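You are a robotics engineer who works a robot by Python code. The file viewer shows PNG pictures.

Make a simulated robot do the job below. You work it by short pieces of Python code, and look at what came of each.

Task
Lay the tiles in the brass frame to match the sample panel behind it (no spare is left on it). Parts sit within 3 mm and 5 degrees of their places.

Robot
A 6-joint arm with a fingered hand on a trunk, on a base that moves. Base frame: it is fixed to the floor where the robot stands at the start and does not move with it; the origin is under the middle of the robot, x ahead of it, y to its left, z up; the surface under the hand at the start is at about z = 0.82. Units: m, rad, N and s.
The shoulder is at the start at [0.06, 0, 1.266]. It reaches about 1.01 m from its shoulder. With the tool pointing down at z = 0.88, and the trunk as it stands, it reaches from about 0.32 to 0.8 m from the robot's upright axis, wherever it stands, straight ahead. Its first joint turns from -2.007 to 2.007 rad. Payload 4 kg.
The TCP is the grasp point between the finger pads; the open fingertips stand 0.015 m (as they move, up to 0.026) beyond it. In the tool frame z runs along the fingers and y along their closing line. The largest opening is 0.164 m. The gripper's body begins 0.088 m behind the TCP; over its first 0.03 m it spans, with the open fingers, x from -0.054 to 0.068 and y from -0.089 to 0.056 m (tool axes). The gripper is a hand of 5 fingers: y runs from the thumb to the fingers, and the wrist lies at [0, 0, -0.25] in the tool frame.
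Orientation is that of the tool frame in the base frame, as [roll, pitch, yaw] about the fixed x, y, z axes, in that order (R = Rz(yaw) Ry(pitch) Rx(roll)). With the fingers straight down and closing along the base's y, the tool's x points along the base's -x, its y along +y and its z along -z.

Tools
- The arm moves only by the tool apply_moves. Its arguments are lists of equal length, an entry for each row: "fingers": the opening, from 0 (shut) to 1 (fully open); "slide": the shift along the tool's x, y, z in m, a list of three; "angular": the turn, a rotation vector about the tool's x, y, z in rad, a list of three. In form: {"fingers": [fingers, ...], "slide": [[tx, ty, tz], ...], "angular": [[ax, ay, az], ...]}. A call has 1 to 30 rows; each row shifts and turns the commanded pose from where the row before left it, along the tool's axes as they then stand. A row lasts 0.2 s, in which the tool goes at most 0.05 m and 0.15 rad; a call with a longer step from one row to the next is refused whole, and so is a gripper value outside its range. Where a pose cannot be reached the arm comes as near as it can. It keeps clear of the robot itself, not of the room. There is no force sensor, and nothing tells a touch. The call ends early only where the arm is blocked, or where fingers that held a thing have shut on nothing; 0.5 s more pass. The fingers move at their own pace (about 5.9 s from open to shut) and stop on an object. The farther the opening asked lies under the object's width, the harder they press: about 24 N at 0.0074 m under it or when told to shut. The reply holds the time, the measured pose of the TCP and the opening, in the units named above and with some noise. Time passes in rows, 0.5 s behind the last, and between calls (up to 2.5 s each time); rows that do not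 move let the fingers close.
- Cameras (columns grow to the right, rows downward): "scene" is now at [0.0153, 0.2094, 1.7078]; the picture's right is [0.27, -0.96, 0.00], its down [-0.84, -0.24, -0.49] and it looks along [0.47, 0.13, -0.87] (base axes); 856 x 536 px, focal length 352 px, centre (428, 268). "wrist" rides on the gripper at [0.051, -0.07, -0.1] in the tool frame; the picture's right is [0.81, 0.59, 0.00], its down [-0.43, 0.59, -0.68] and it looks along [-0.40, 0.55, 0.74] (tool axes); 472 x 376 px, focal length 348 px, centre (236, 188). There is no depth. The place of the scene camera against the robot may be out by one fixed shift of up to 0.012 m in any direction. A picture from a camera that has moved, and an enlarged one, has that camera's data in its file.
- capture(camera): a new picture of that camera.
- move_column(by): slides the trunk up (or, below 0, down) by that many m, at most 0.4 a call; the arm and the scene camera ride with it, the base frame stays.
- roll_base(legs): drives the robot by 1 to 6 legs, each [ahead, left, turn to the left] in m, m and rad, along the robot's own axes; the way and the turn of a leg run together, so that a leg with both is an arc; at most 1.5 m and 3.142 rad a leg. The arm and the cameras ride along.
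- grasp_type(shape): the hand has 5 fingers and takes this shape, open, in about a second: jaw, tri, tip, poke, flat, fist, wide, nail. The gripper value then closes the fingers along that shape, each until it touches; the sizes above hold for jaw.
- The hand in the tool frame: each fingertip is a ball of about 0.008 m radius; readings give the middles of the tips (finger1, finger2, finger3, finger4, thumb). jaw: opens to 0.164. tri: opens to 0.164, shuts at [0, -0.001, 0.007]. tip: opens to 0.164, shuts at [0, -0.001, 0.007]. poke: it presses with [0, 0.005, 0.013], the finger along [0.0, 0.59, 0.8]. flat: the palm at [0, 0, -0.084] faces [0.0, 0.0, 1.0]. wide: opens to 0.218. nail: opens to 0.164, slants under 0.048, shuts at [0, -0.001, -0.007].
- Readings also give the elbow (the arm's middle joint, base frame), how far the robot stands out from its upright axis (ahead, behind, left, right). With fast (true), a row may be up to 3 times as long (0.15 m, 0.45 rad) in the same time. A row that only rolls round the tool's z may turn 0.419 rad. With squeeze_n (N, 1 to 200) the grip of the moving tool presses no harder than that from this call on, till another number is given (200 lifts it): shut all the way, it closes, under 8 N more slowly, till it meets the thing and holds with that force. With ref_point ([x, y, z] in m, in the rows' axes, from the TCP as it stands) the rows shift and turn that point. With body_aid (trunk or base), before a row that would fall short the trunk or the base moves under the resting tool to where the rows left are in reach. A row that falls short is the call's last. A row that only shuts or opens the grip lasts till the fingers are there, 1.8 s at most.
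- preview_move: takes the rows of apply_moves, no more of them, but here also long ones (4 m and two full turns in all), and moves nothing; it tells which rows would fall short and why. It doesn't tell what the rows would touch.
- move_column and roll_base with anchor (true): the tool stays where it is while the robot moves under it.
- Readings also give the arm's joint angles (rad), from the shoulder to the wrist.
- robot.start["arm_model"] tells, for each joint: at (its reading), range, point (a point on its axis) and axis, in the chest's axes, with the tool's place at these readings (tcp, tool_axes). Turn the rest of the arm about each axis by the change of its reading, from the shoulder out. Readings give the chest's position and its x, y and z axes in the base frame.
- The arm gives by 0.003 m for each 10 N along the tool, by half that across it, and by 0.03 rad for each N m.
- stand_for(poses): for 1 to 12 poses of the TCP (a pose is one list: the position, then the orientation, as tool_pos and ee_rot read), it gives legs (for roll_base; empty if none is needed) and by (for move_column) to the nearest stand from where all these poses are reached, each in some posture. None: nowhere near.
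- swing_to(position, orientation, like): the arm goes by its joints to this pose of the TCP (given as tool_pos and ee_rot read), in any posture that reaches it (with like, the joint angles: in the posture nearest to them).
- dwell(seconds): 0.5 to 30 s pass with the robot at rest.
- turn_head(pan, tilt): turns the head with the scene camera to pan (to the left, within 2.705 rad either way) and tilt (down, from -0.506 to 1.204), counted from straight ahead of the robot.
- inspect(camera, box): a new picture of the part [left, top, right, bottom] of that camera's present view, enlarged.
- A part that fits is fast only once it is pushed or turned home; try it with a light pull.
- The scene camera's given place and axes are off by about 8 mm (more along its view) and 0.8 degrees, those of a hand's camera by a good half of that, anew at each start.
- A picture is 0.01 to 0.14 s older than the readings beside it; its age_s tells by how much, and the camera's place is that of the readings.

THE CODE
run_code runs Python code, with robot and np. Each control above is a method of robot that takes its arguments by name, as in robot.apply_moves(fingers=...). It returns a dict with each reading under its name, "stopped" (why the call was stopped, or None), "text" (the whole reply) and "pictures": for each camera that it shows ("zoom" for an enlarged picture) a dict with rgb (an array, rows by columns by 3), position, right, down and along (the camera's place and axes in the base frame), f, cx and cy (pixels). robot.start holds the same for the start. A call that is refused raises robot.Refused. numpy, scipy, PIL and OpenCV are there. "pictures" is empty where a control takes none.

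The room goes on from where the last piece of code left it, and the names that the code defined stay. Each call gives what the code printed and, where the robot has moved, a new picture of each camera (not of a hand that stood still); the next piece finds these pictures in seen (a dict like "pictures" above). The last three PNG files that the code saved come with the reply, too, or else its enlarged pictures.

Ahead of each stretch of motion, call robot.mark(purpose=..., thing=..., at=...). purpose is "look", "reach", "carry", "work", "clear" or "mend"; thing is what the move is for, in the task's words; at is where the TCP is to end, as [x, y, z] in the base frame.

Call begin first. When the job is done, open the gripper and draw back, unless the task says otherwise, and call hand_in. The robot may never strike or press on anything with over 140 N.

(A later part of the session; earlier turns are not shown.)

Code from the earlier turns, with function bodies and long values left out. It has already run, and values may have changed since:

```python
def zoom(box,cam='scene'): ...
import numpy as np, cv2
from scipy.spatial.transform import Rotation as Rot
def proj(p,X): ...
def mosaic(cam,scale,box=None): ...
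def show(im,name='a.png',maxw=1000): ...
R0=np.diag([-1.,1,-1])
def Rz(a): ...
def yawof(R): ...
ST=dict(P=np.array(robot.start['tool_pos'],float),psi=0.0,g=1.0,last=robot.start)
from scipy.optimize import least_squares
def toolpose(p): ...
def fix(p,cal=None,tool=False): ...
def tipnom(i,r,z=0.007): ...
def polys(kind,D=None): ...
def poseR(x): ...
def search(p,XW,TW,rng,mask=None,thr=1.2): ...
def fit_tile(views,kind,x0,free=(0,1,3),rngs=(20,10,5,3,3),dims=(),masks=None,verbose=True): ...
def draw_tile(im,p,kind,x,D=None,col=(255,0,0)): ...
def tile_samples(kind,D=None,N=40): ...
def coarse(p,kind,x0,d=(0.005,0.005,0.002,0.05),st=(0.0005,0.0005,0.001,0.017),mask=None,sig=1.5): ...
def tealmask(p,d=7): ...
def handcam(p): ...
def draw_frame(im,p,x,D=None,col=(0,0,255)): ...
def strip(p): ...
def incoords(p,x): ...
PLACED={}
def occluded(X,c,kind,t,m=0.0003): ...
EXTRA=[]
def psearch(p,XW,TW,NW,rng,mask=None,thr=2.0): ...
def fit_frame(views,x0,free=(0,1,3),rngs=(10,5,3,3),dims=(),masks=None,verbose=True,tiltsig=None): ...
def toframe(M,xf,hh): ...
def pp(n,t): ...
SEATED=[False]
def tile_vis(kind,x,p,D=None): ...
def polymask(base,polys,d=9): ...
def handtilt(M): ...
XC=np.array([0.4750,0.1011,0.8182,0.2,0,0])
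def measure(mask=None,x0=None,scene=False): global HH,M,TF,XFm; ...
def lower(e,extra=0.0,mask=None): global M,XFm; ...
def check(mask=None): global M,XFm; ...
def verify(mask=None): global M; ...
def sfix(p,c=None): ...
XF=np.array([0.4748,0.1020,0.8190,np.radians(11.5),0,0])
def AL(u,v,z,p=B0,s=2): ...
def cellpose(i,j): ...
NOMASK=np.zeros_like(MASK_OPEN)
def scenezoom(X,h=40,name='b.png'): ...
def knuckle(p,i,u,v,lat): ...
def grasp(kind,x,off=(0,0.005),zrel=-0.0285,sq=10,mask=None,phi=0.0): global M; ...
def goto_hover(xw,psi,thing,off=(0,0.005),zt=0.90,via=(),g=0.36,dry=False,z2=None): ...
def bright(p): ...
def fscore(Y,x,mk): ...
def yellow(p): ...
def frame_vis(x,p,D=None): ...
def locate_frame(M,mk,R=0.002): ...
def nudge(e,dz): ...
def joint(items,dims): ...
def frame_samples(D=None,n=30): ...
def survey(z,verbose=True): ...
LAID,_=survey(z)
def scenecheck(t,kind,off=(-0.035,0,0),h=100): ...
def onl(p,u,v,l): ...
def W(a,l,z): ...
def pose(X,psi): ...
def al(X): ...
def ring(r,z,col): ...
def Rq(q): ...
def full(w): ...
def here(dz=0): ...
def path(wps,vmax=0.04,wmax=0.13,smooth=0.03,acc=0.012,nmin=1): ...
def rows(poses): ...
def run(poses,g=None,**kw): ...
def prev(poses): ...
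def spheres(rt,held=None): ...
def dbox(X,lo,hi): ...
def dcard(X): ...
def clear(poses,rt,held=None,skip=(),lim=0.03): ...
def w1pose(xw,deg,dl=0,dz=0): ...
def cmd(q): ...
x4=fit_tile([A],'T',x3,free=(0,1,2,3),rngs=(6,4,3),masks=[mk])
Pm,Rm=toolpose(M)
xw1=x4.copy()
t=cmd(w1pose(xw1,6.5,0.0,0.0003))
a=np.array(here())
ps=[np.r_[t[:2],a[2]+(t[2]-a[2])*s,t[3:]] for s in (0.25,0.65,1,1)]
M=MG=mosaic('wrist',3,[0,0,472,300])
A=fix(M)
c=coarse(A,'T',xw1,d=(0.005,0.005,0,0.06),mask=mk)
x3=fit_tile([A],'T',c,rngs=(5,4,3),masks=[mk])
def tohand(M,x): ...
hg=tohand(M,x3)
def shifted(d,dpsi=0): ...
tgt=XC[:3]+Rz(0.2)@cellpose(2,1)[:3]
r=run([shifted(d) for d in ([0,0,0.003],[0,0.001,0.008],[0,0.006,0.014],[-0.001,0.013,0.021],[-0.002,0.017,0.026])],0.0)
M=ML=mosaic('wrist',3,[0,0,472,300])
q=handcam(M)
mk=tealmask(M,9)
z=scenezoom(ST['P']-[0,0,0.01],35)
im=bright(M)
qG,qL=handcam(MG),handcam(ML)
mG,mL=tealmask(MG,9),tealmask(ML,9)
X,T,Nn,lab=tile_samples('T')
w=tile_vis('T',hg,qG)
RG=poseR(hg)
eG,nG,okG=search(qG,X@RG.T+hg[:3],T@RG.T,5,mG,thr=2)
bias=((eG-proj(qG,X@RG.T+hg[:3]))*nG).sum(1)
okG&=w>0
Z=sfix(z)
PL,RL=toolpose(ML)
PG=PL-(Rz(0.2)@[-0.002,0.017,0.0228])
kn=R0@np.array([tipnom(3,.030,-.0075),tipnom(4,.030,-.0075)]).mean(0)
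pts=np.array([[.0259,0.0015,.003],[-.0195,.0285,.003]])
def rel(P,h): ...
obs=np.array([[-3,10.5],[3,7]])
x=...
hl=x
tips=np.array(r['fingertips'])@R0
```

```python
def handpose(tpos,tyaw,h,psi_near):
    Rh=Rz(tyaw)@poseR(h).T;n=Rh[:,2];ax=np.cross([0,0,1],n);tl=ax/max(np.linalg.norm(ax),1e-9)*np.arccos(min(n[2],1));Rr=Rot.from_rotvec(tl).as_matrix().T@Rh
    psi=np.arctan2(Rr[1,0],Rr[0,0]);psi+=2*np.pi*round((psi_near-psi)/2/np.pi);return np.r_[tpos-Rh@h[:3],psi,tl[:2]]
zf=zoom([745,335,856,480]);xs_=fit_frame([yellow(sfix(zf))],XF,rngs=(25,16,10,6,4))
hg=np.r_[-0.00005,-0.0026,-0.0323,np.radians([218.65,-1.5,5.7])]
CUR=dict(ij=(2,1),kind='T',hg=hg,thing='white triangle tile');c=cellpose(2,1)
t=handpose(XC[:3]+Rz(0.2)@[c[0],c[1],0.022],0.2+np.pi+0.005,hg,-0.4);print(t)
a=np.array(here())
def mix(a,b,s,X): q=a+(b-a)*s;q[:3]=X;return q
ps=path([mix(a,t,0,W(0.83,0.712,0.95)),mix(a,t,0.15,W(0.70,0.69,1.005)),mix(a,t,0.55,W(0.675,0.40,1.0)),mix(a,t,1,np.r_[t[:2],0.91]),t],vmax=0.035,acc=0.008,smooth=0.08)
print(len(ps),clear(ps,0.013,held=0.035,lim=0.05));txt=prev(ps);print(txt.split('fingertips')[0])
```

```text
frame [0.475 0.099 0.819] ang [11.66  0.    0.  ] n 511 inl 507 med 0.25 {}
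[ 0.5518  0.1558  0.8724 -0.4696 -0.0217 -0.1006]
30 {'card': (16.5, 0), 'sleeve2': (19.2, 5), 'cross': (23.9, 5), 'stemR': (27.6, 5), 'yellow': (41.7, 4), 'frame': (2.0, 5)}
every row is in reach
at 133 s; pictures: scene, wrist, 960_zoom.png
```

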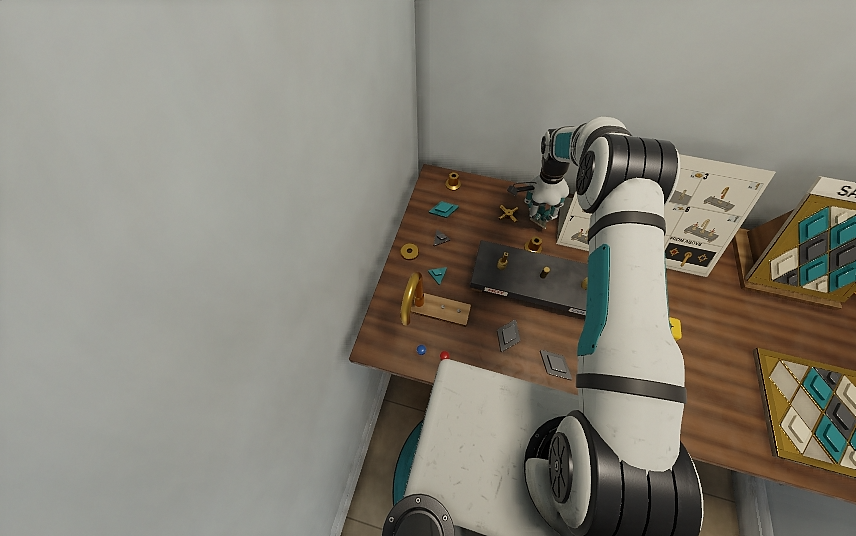

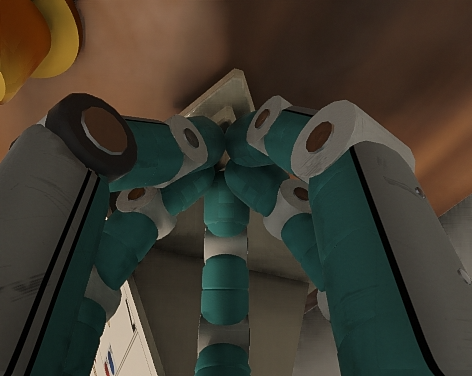

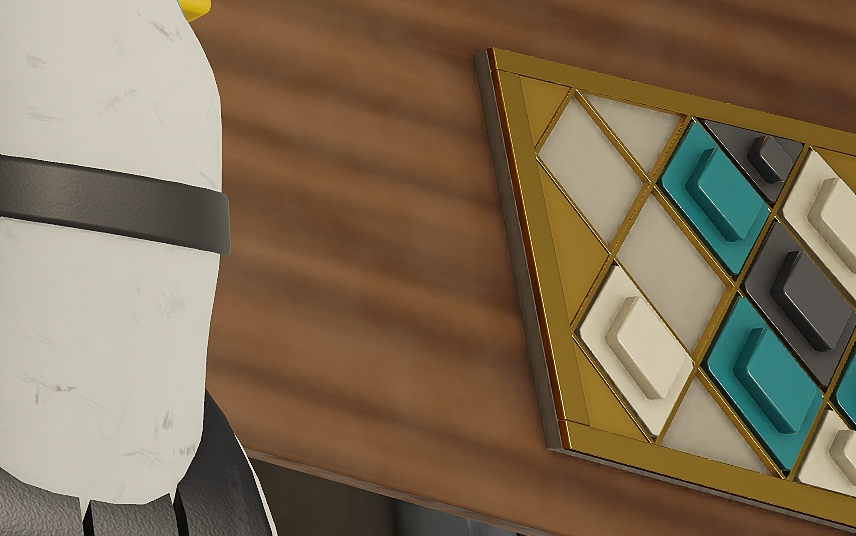

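```python
t[:3]+=[-0.0015,-0.002,-0.001];XF=np.array([0.475,0.100,0.819,np.radians(11.6),0,0])
ps=path([mix(a,t,0,W(0.83,0.712,0.95)),mix(a,t,0.15,W(0.70,0.69,1.005)),mix(a,t,0.55,W(0.675,0.40,1.0)),mix(a,t,1,np.r_[t[:2],0.91]),t],vmax=0.036,acc=0.008,smooth=0.08)
robot.mark(purpose='carry',thing='white triangle tile',at=[float(t[0]),float(t[1]),0.86])
r=run(ps,0.0);print(r['fingertips'])
MASK_W=polymask(tealmask(ML,3),[[(0,520),(130,375),(150,320),(230,272),(295,280),(372,345),(500,360),(535,340),(575,350),(625,490),(500,650),(490,690),(330,900),(0,900)],[(735,410),(775,305),(830,280),(875,312),(960,325),(1020,295),(1065,303),(1240,460),(1416,780),(1416,900),(980,900),(840,640),(890,545),(800,470)],[(605,690),(745,690),(745,900),(600,900)]],7)
def tracked(M,mk,x0,sig=(0.0005,0.01)):
    q=handcam(M);X,T,Nn,lab=tile_samples('T');w=tile_vis('T',x0,q);w[np.isin(lab,(20,23))]=0.5;x=x0.copy()
    for rng in (6,5,3):
        R=poseR(x);ee,n,ok=search(q,X@R.T+x[:3],T@R.T,rng,mk,thr=2);ok&=okG
        def f(y): return np.r_[(((proj(q,X[ok]@poseR(y).T+y[:3])-ee[ok])*n[ok]).sum(1)+bias[ok])*w[ok],np.repeat(np.r_[(y[4:]-x0[4:])/sig[1],(y[2]-x0[2])/sig[0]],9)/2]
        so=least_squares(f,x,loss='cauchy',x_scale=0.001);x=so.x
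    pp('hand n %d med %.2f'%(ok.sum(),np.median(np.abs(so.fun[:ok.sum()]))),x);return x
def measureW():
    global M,TF,HH,XFm
    M=mosaic('wrist',3,[0,0,472,300]);HH=tracked(M,MASK_W,CUR['hg']);EXTRA[:]=[('T',toframe(M,XF,HH))]
    XFm=locate_frame(M,MASK_W,0.003);TF=toframe(M,XFm,HH);e=TF-cellpose(*CUR['ij']);e[3]=(e[3]+np.pi/2)%np.pi-np.pi/2;pp('ERR',e)
    im=bright(M);draw_frame(im,fix(M),XFm);draw_tile(im,handcam(M),'T',HH);show(im[:720,:1250],'a.png',1250);EXTRA[:]=[];return e
e=measureW()
```

```text
t 140.1 stop None pos [0.5442 0.1547 0.8713] cmd [0.5503 0.1538 0.8714] psi -0.4804 cmd -0.4696 zax [ 0.0981 -0.0235 -0.9949] open 0.0142
 q [1.023, 1.293, 0.0, 0.901, 0.077, 0.864, -1.969] chest [-0.0127, 0.6665, 1.2662]
[[0.0126, -0.004, 0.0063], [0.0057, 0.0071, 0.0037], [-0.006, 0.0097, 0.0067], [-0.0116, -0.0055, 0.0056], [-0.0003, -0.0137, 0.0054]]
hand n 71 med 0.31 mm [ -0.23  -3.27 -32.16] deg [218.27  -1.7    5.8 ]
 scores [86, 86, 86, 86, 86, 86, 86, 53, 86]
 frame [0.4762 0.101  0.8199] ang [11.64 -0.23  0.06] n 112 inl 112 med 0.24 {}
ERR mm [-7.86 -1.47  8.95] deg [-0.87  0.07  0.09]
at 140 s; pictures: scene, wrist, a.png
```

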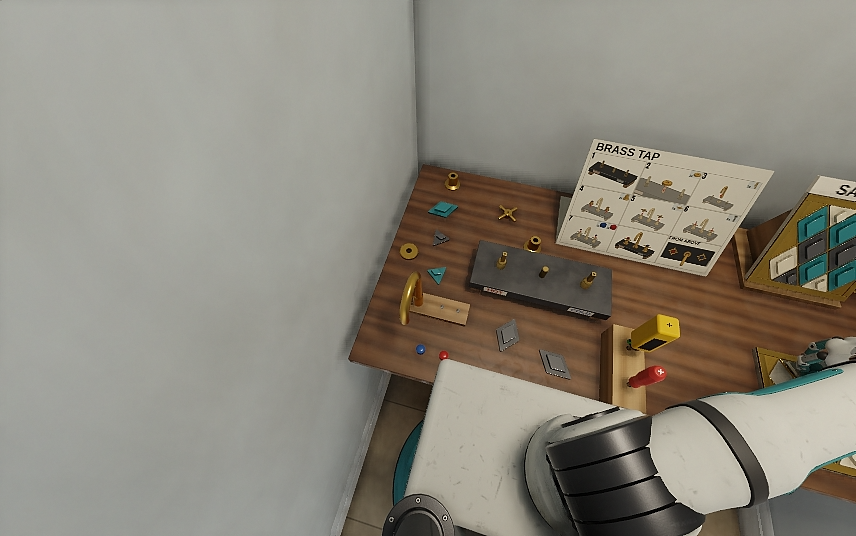

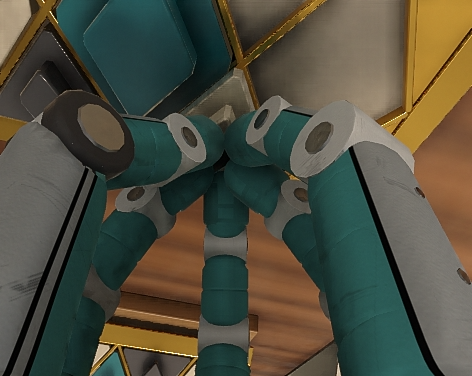

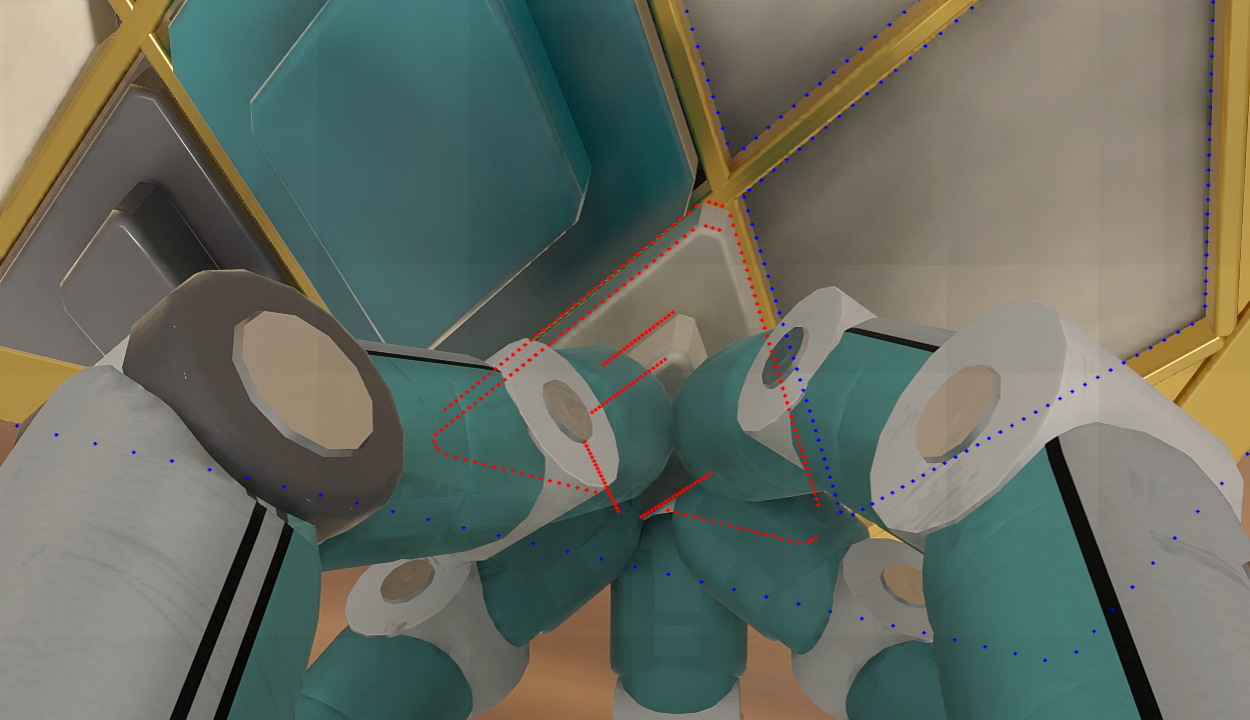

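```python
def resync(r,M,dpsi=None):
    P,R=toolpose(M);ST['P']=(P+np.array(r['tool_pos']))/2-[0,0,0.001]
    if dpsi: ST['psi']+=dpsi;ST['tilt']=(Rz(dpsi)@np.r_[ST['tilt'],0])[:2]
resync(r,M,-0.0105)
d=-e[:3];r=run([shifted([d[0]*s,d[1]*s,-0.001*s],-e[3]*s) for s in (0.3,0.75,1.0)],0.0);print(r['fingertips'])
e=measureW()
im=bright(M);show(cv2.resize(np.hstack([draw_tile(im.copy(),handcam(M),'T',HH)[120:540,520:820],im[120:540,520:820]]),None,fx=2,fy=2,interpolation=cv2.INTER_CUBIC),'b.png',1200)
z=scenezoom(ST['P']-[0,0,0.02],35,'c.png')
```

```text
t 141.2 stop None pos [0.5522 0.158  0.8706] cmd [0.5524 0.1571 0.869 ] psi -0.4633 cmd -0.4649 zax [ 0.0976 -0.0192 -0.995 ] open 0.0142
 q [1.012, 1.311, 0.0, 0.869, 0.075, 0.881, -1.974] chest [-0.0127, 0.6666, 1.2662]
[[0.0126, -0.004, 0.0063], [0.0057, 0.0071, 0.0037], [-0.006, 0.0097, 0.0067], [-0.0116, -0.0055, 0.0056], [-0.0003, -0.0137, 0.0054]]
hand n 82 med 0.32 mm [ -0.11  -2.61 -32.38] deg [218.92  -0.76   5.66]
 scores [105, 105, 105, 105, 105, 105, 0, 61, 105]
 frame [0.4752 0.1003 0.8221] ang [11.68 -0.79  0.11] n 131 inl 117 med 0.28 {}
ERR mm [0.86 1.   6.5 ] deg [ 0.76  1.46 -0.67]
at 141 s; pictures: scene, wrist, a.png, b.png, c.png
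```

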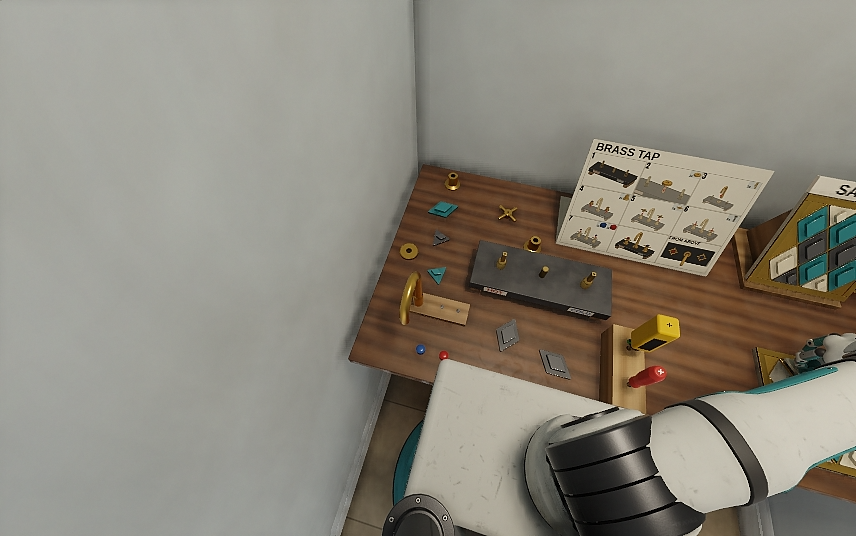

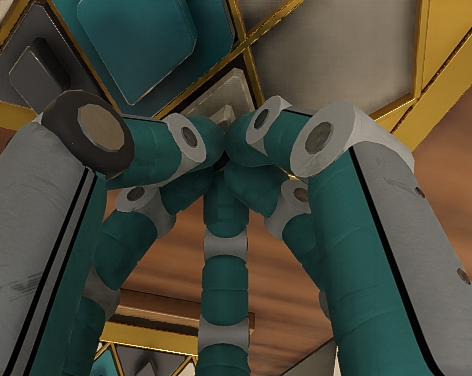

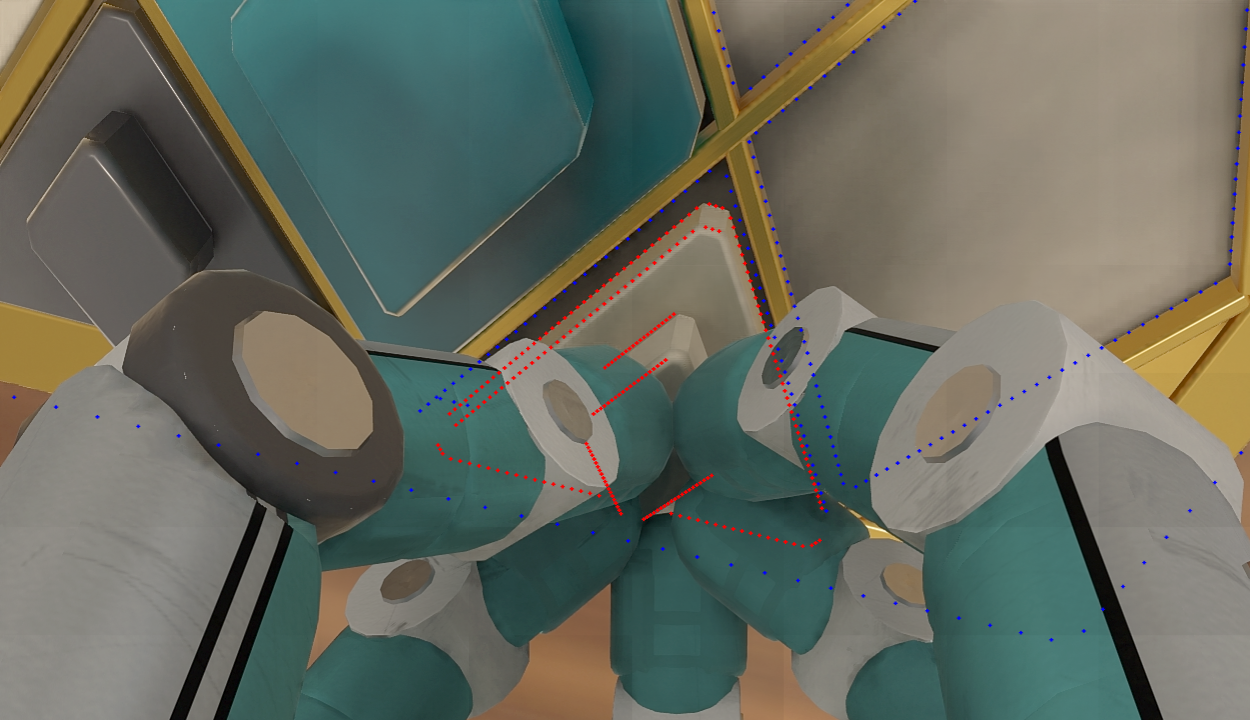

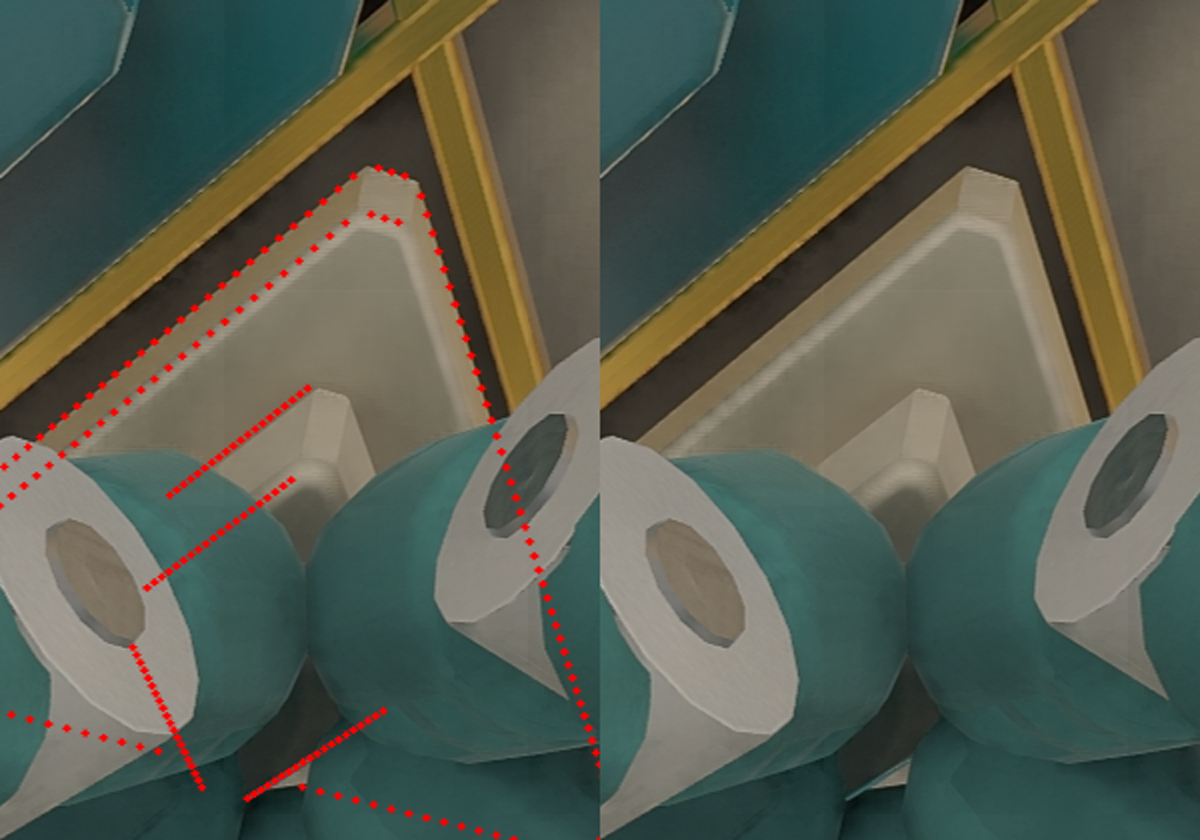

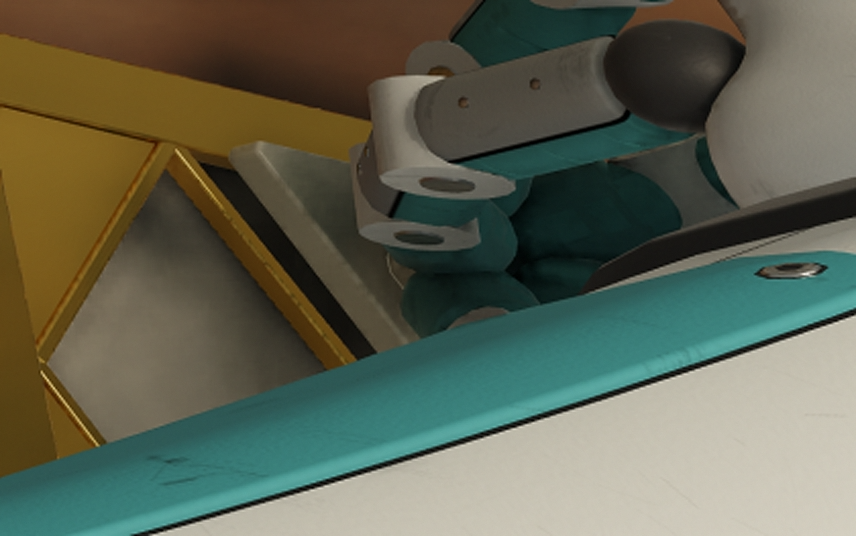

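```python
LAID[(-1,-2)]=cellpose(-1,-2)+[0.0007,0.0003,0,0,0,0]
def refine_frame(p,xf,mk=None,free=(0,1,2,3,4,5),tilt0=(0,0),tiltsig=0.002,rngs=(8,5,3),wt=0.5):
    Y=yellow(strip(p));x=xf.copy();free=list(free)
    for rng in rngs:
        R=poseR(x);X,T,Nn,lab=frame_samples();w=frame_vis(x,Y);ee,n,ok=psearch(Y,X@R.T+x[:3],T@R.T,Nn@R.T,rng,mk);ok&=w>0;O=[(X[ok],ee[ok],n[ok],w[ok])]
        Pf=incoords(p,x);SEATED[0]=True
        for ij,t in LAID.items():
            k='D' if abs(ij[0])<2 else 'T';X,T,Nn,lab=tile_samples(k);w=tile_vis(k,t,Pf);w[w<0.6]=0;X=X@poseR(t).T+t[:3];T=T@poseR(t).T
            for kk,tt in EXTRA: w[occluded(X,Pf['position'],kk,tt,0.001)]=0
            ee,n,ok=search(p,X@R.T+x[:3],T@R.T,min(rng,5),mk,thr=3);ok&=w>0;O.append((X[ok],ee[ok],n[ok],w[ok]*wt))
        SEATED[0]=False;X,ee,n,w=[np.concatenate(a) for a in zip(*O)]
        def f(v):
            y=x.copy();y[free]=v;return np.r_[((proj(p,X@poseR(y).T+y[:3])-ee)*n).sum(1)*w,np.repeat(y[4:6]-tilt0,64)/tiltsig/4]
        so=least_squares(f,x[free],loss='cauchy',f_scale=1.5,x_scale=0.001);x[free]=so.x
    pp(' frame+ n %d/%d med %.2f'%(len(O[0][0]),len(X),np.median(np.abs(so.fun[:len(X)]))),x);return x
EXTRA[:]=[('T',TF)];A=fix(M)
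xf=refine_frame(A,XFm,MASK_W);t1=toframe(M,xf,HH);pp('wrist',t1-cellpose(2,1)+[0,0,0,2*np.pi*(t1[3]<0),0,0])
Z=sfix(z);xs_=fit_frame([yellow(Z)],XF,free=(0,1),rngs=(25,16,10,6,4));Sf=incoords(Z,xs_);Wf=incoords(A,xf);EXTRA[:]=[]
ms=np.ones(z['rgb'].shape[:2],np.uint8);cv2.fillPoly(ms,[np.array([(215,135),(345,150),(350,250),(400,340),(370,350),(215,170)],np.int32)],0)
t2=fit_tile([Wf,Sf],'T',t1,free=(0,1,2,3),rngs=(8,5,3),masks=[MASK_W,ms]);pp('both',t2-cellpose(2,1)+[0,0,0,2*np.pi*(t2[3]<0),0,0])
im=draw_frame(bright(z),Sf,np.zeros(6));draw_tile(im,Sf,'T',t1);im2=draw_tile(bright(z),Sf,'T',t2);show(cv2.resize(np.hstack([im[100:400,130:430],im2[100:400,130:430]]),None,fx=2,fy=2,interpolation=cv2.INTER_CUBIC),'a.png',1200)
```

```text
frame+ n 89/213 med 0.43 mm [475.47 100.23 821.81] deg [11.76 -0.28 -0.07]
wrist mm [0.79 1.12 6.04] deg [ 0.68  1.   -0.39]
 frame [0.4753 0.0994 0.819 ] ang [11.6  0.   0. ] n 91 inl 70 med 0.52 {}
 fit T [0.0889 0.0363 0.0148] ang [-179.23    1.     -0.39] n 98 inl 76 med 0.25 {}
both mm [1.44 1.29 4.77] deg [ 0.77  1.   -0.39]
at 141 s; pictures: a.png
```

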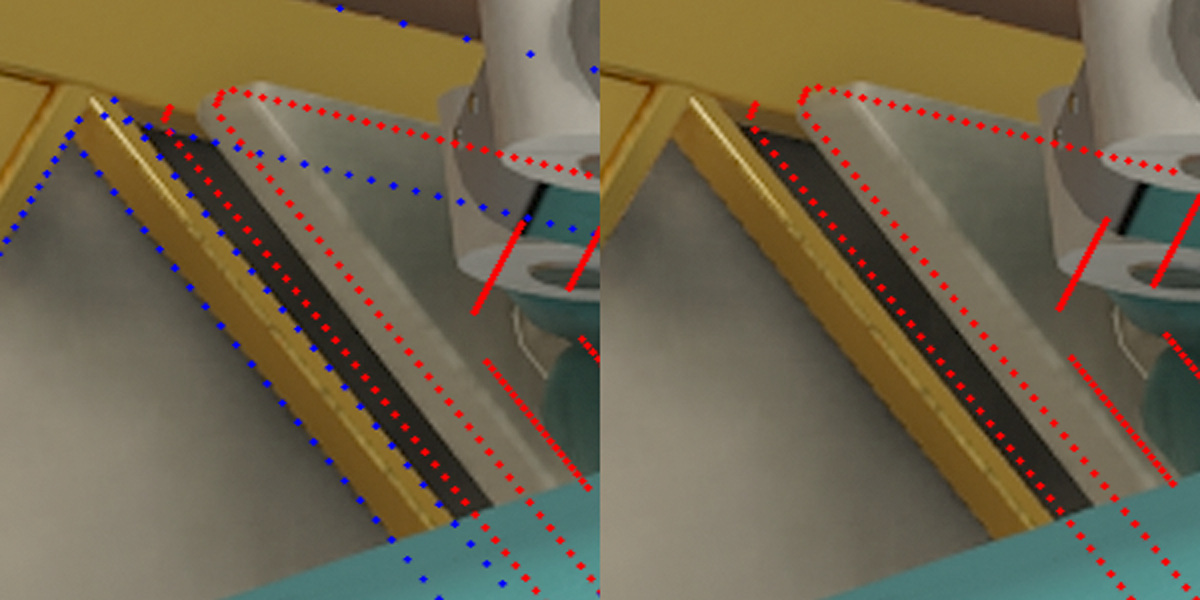

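```python
def wrapE(t,ij): e=t-cellpose(*ij);e[3]=(e[3]+np.pi/2)%np.pi-np.pi/2;return e
t2=t1+[-0.001,-0.0003,0.0025,0,0,-0.04]
X,T,Nn,lab=tile_samples('T');ww=tile_vis('T',t2,Wf);ww[np.isin(lab,(20,23))]=0.5;ws=tile_vis('T',t2,Sf);ws[ws<0.9]=0
for rng in (8,5,3):
    R=poseR(t2);e1,n1,o1=search(Wf,X@R.T+t2[:3],T@R.T,rng,MASK_W,thr=2);o1&=okG&(lab!=10);e2,n2,o2=search(Sf,X@R.T+t2[:3],T@R.T,rng,ms,thr=2);o2&=ws>0
    def f(y):
        XX=X@poseR(y).T+y[:3];return np.r_[(((proj(Wf,XX[o1])-e1[o1])*n1[o1]).sum(1)+bias[o1])*ww[o1],((proj(Sf,XX[o2])-e2[o2])*n2[o2]).sum(1)*0.6,(y[4:]-t1[4:])/0.03]
    so=least_squares(f,t2,loss='cauchy',f_scale=2,x_scale=0.001);t2=so.x;pp('both %d %d %.2f'%(o1.sum(),o2.sum(),np.median(np.abs(so.fun))),wrapE(t2,(2,1)))
print('corners',((np.c_[polys('T')[0],np.zeros(3)]@poseR(t2).T+t2[:3]-np.c_[polys('T')[0],np.zeros(3)]@Rz(np.pi).T-cellpose(2,1)[:3])*1000).round(1).tolist())
im=draw_tile(bright(z),Sf,'T',t2);im2=draw_tile(bright(M),Wf,'T',t2);show(np.hstack([cv2.resize(im[100:400,130:430],None,fx=2,fy=2,interpolation=cv2.INTER_CUBIC),cv2.resize(im2[150:550,480:880],None,fx=1.5,fy=1.5)]),'a.png',1200)
```

```text
both 63 45 0.48 mm [0.08 0.96 8.24] deg [ 0.35  3.06 -2.27]
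both 63 45 0.50 mm [0.03 0.91 8.37] deg [ 0.26  2.63 -2.36]
both 63 44 0.49 mm [0.   0.93 8.38] deg [ 0.31  2.71 -2.23]
corners [[0.0, 0.8, 7.3], [0.2, 1.1, 7.7], [-0.2, 1.0, 10.6]]
at 141 s; pictures: a.png
```

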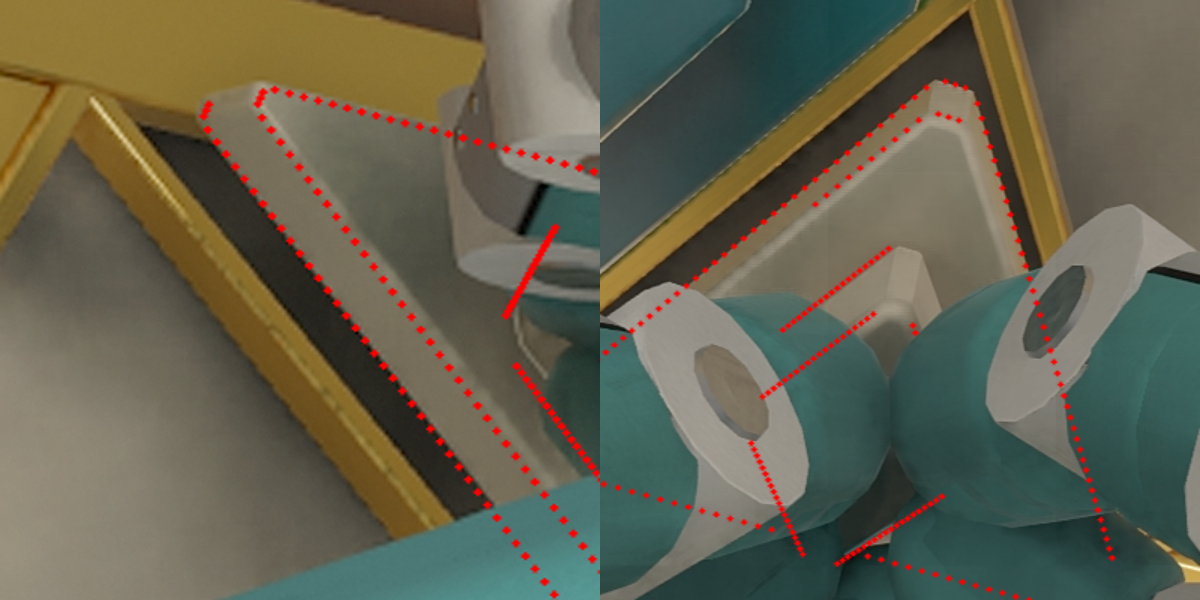

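```python
e=lower(np.array([0.0003,0.00095,0.0082,np.radians(0.35),0,0]),0.0003,MASK_W);z=scenezoom(ST['P']-[0,0,0.02],35,'c.png')
```

```text
t 142.6 stop None pos [0.5519 0.1553 0.865 ] cmd [0.5523 0.1561 0.8605] psi -0.4693 cmd -0.4710 zax [ 0.1019 -0.0242 -0.9945] open 0.0132
 q [1.014, 1.326, 0.0, 0.852, 0.079, 0.876, -1.969] chest [-0.0135, 0.6673, 1.2668]
[[0.0133, -0.0026, 0.0059], [0.0063, 0.0056, 0.0038], [-0.0043, 0.0105, 0.006], [-0.0112, -0.0045, 0.006], [-0.0003, -0.0137, 0.0054]]
 scores [105, 84, 85, 90, 48, 90, 101, 55, 88]
 frame [0.4745 0.1012 0.8224] ang [11.71 -1.05  0.08] n 120 inl 89 med 0.26 {}
ERR if unmoved in hand mm [ 1.41 -0.85  1.4 ] deg [ 0.4   1.49 -0.9 ]
at 143 s; pictures: scene, wrist, a.png, c.png
```

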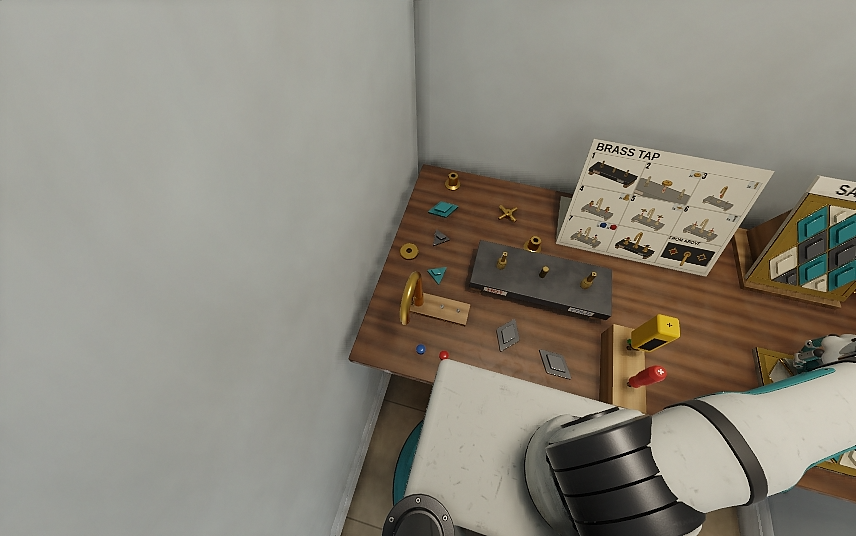

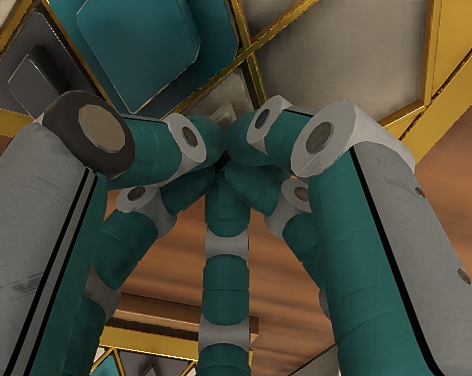

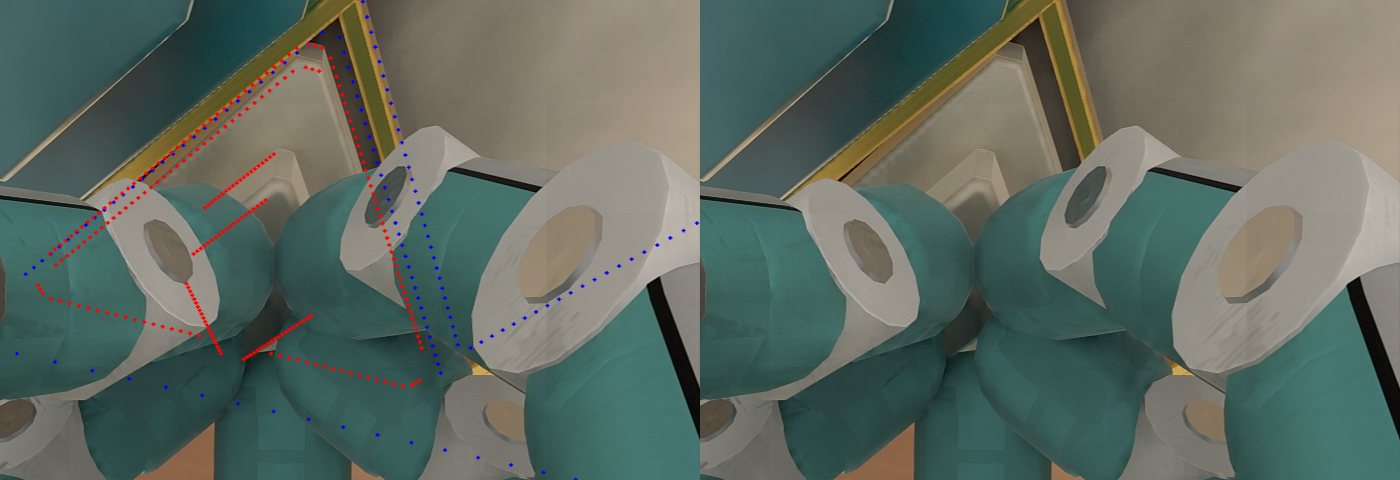

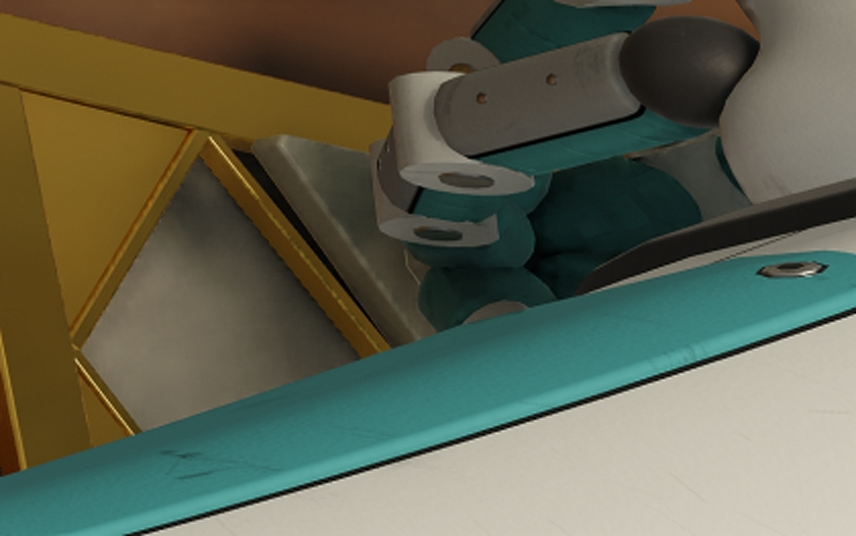

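```python
def both(t0,poly,rngs=(12,8,5,3),tsig=0.1):
    global Wf,Sf,xf
    EXTRA[:]=[('T',t0)];A=fix(M);xf=refine_frame(A,np.r_[XFm[:4],-0.004,0],MASK_W,rngs=(12,8,5,3));Z=sfix(z);xs_=fit_frame([yellow(Z)],XF,free=(0,1),rngs=(25,16,10,6,4));Sf=incoords(Z,xs_);Wf=incoords(A,xf);EXTRA[:]=[]
    pp('tcp',toframe(M,xf,np.zeros(6)))
    ms=np.ones(z['rgb'].shape[:2],np.uint8);cv2.fillPoly(ms,[np.array(poly,np.int32)],0);t2=t0.copy()
    X,T,Nn,lab=tile_samples('T');ww=tile_vis('T',t2,Wf);ww[np.isin(lab,(20,23))]=0.7;ws=tile_vis('T',t2,Sf);ws[ws<0.9]=0
    for rng in rngs:
        R=poseR(t2);e1,n1,o1=search(Wf,X@R.T+t2[:3],T@R.T,rng,MASK_W,thr=2);o1&=okG&(lab!=10)&(lab!=0);e2,n2,o2=search(Sf,X@R.T+t2[:3],T@R.T,rng,ms,thr=2);o2&=ws>0
        def f(y):
            XX=X@poseR(y).T+y[:3];return np.r_[(((proj(Wf,XX[o1])-e1[o1])*n1[o1]).sum(1)+bias[o1])*ww[o1],((proj(Sf,XX[o2])-e2[o2])*n2[o2]).sum(1)*0.6,(y[4:]-t0[4:])/tsig]
        so=least_squares(f,t2,loss='cauchy',f_scale=2,x_scale=0.001);t2=so.x
    pp('both %d %d %.2f'%(o1.sum(),o2.sum(),np.median(np.abs(so.fun))),wrapE(t2,(2,1)))
    print('corners',((np.c_[polys('T')[0],np.zeros(3)]@poseR(t2).T+t2[:3]-np.c_[polys('T')[0],np.zeros(3)]@Rz(np.pi).T-cellpose(2,1)[:3])*1000).round(1).tolist())
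    im=draw_tile(bright(z),Sf,'T',t2);im2=draw_tile(bright(M),Wf,'T',t2);show(np.hstack([cv2.resize(im[100:400,150:450],None,fx=2,fy=2,interpolation=cv2.INTER_CUBIC),cv2.resize(im2[150:550,480:880],None,fx=1.5,fy=1.5)]),'a.png',1200);return t2
t3=both(cellpose(2,1)+[0.0013,-0.0005,0.003,0,0.02,-0.12],[(240,130),(365,145),(370,250),(420,330),(395,345),(240,165)])
```

```text
frame+ n 67/182 med 0.51 mm [474.94 101.15 821.73] deg [11.81 -0.14 -0.05]
 frame [0.4753 0.0995 0.819 ] ang [11.6  0.   0. ] n 92 inl 71 med 0.52 {}
tcp mm [87.25 37.51 43.38] deg [-38.66  -2.31  -5.47]
both 34 28 0.63 mm [ 2.29 -1.11  1.82] deg [ -0.16   0.29 -11.26]
corners [[2.8, -1.0, -3.7], [1.8, -1.2, 5.6], [2.0, -1.2, 6.0]]
at 143 s; pictures: a.png
```

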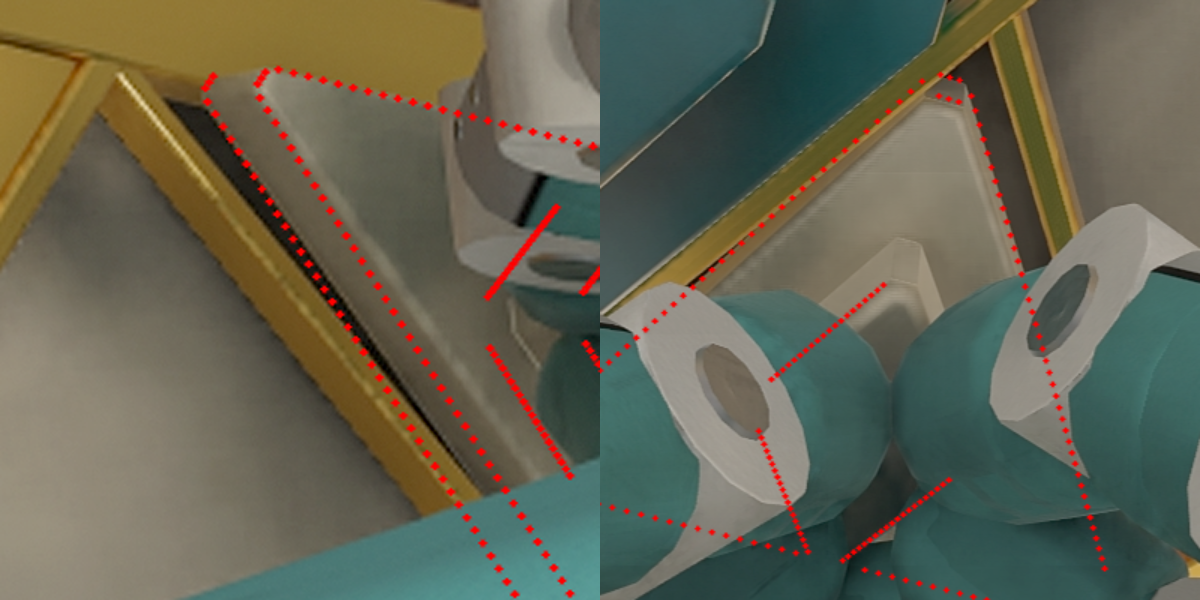

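```python
ps=[shifted(d) for d in ([0,0,0.0025],[-0.001,0.0004,0.0028],[-0.0018,0.0007,0.0025],[-0.0018,0.0007,0.001],[-0.0018,0.0007,-0.0003])]
robot.mark(purpose='mend',thing='white triangle tile',at=[float(v) for v in ps[-1][:3]])
r=run(ps,0.0);print(r['fingertips']);e=check(MASK_W);z=scenezoom(ST['P']-[0,0,0.02],35,'c.png')
```

```text
t 144.0 stop None pos [0.5505 0.156  0.8625] cmd [0.5504 0.1565 0.8602] psi -0.4683 cmd -0.4710 zax [ 0.0993 -0.0205 -0.9948] open 0.0142
 q [1.016, 1.325, 0.0, 0.859, 0.077, 0.873, -1.972] chest [-0.0116, 0.6658, 1.2659]
[[0.0135, -0.0028, 0.0054], [0.0022, 0.0011, 0.0011], [-0.0055, 0.0097, 0.0048], [-0.0112, -0.0045, 0.006], [0.0001, -0.0119, 0.0047]]
 scores [110, 100, 100, 110, 100, 110, 100, 55, 110]
 frame [0.4741 0.1011 0.8204] ang [11.63 -0.27  0.05] n 122 inl 122 med 0.28 {}
ERR if unmoved in hand mm [-0.55 -0.34  0.22] deg [ 0.54  0.87 -0.58]
at 144 s; pictures: scene, wrist, a.png, c.png
```

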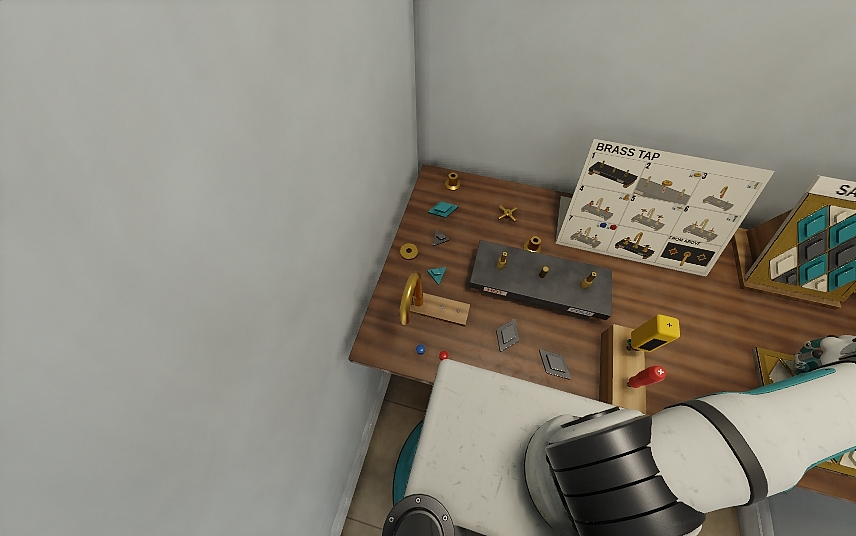

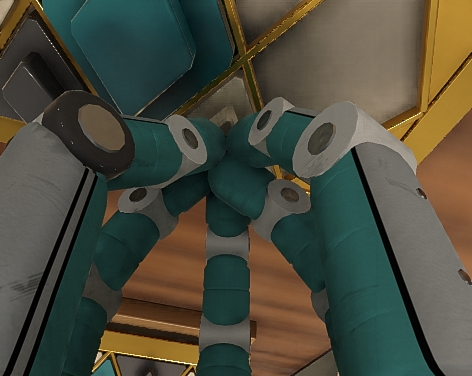

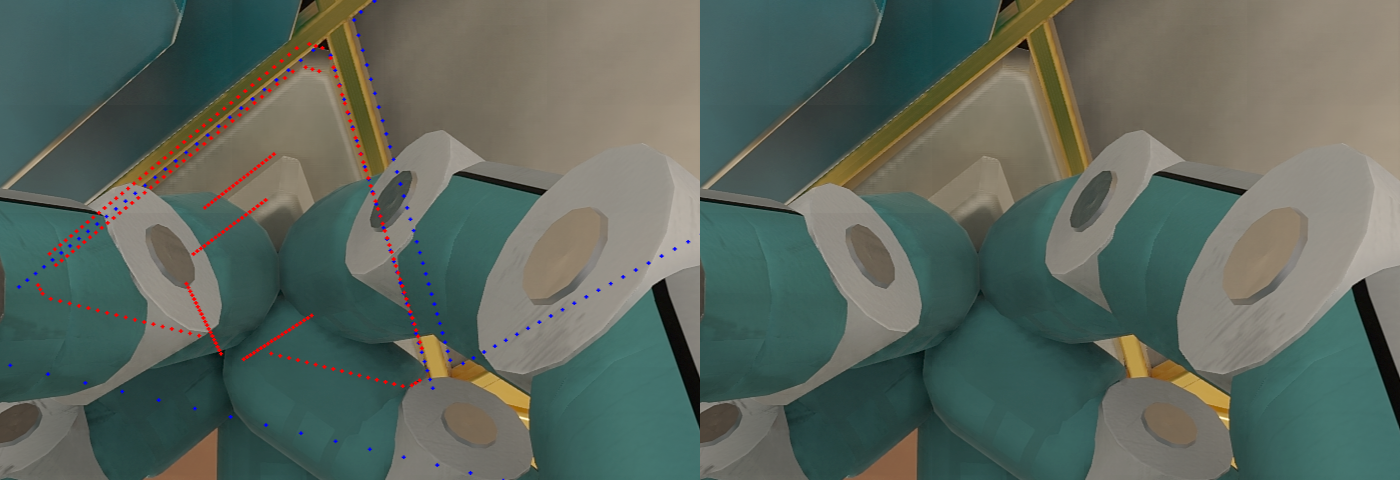

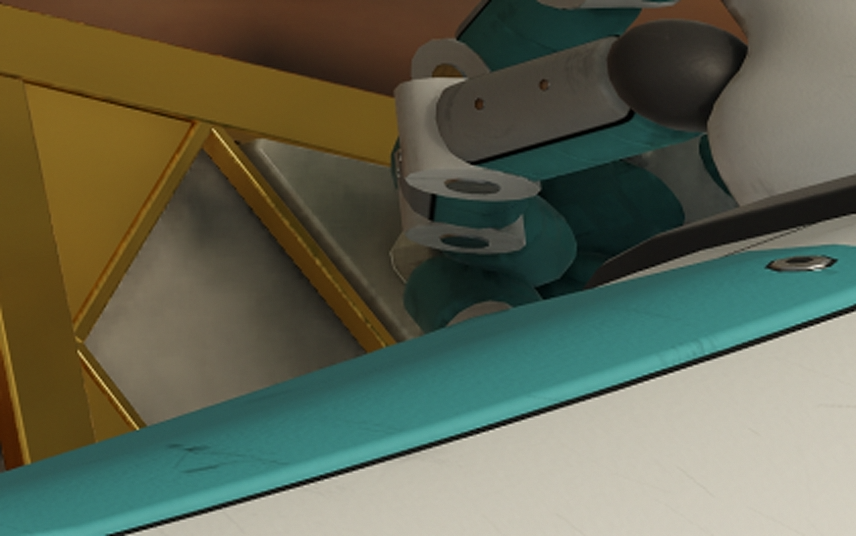

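```python
r=run([here()],[0.16]);PLACED[(2,1)]='w1';verify(NOMASK);z=scenezoom(ST['P']-[0,0,0.02],35,'c.png')
```

```text
t 145.0 stop None pos [0.5504 0.156  0.8622] cmd [0.5504 0.1565 0.8602] psi -0.4692 cmd -0.4710 zax [ 0.101  -0.0193 -0.9947] open 0.0254
 q [1.016, 1.325, 0.0, 0.86, 0.079, 0.873, -1.972] chest [-0.0116, 0.6657, 1.2659]
 scores [88, 88, 88, 88, 88, 88, 88, 48, 88]
 frame [0.4743 0.1012 0.8202] ang [11.59 -0.16  0.13] n 106 inl 106 med 0.19 {}
 fit T [0.0872 0.0352 0.01  ] ang [180.19   0.     0.  ] n 114 inl 100 med 0.55 {}
 fit T [0.0871 0.0351 0.0101] ang [180.21   0.     0.  ] n 112 inl 98 med 0.54 {}
 fit T [0.0874 0.0353 0.0097] ang [180.62   0.37  -0.85] n 113 inl 99 med 0.41 {}
at 145 s; pictures: scene, wrist, a.png, c.png
```

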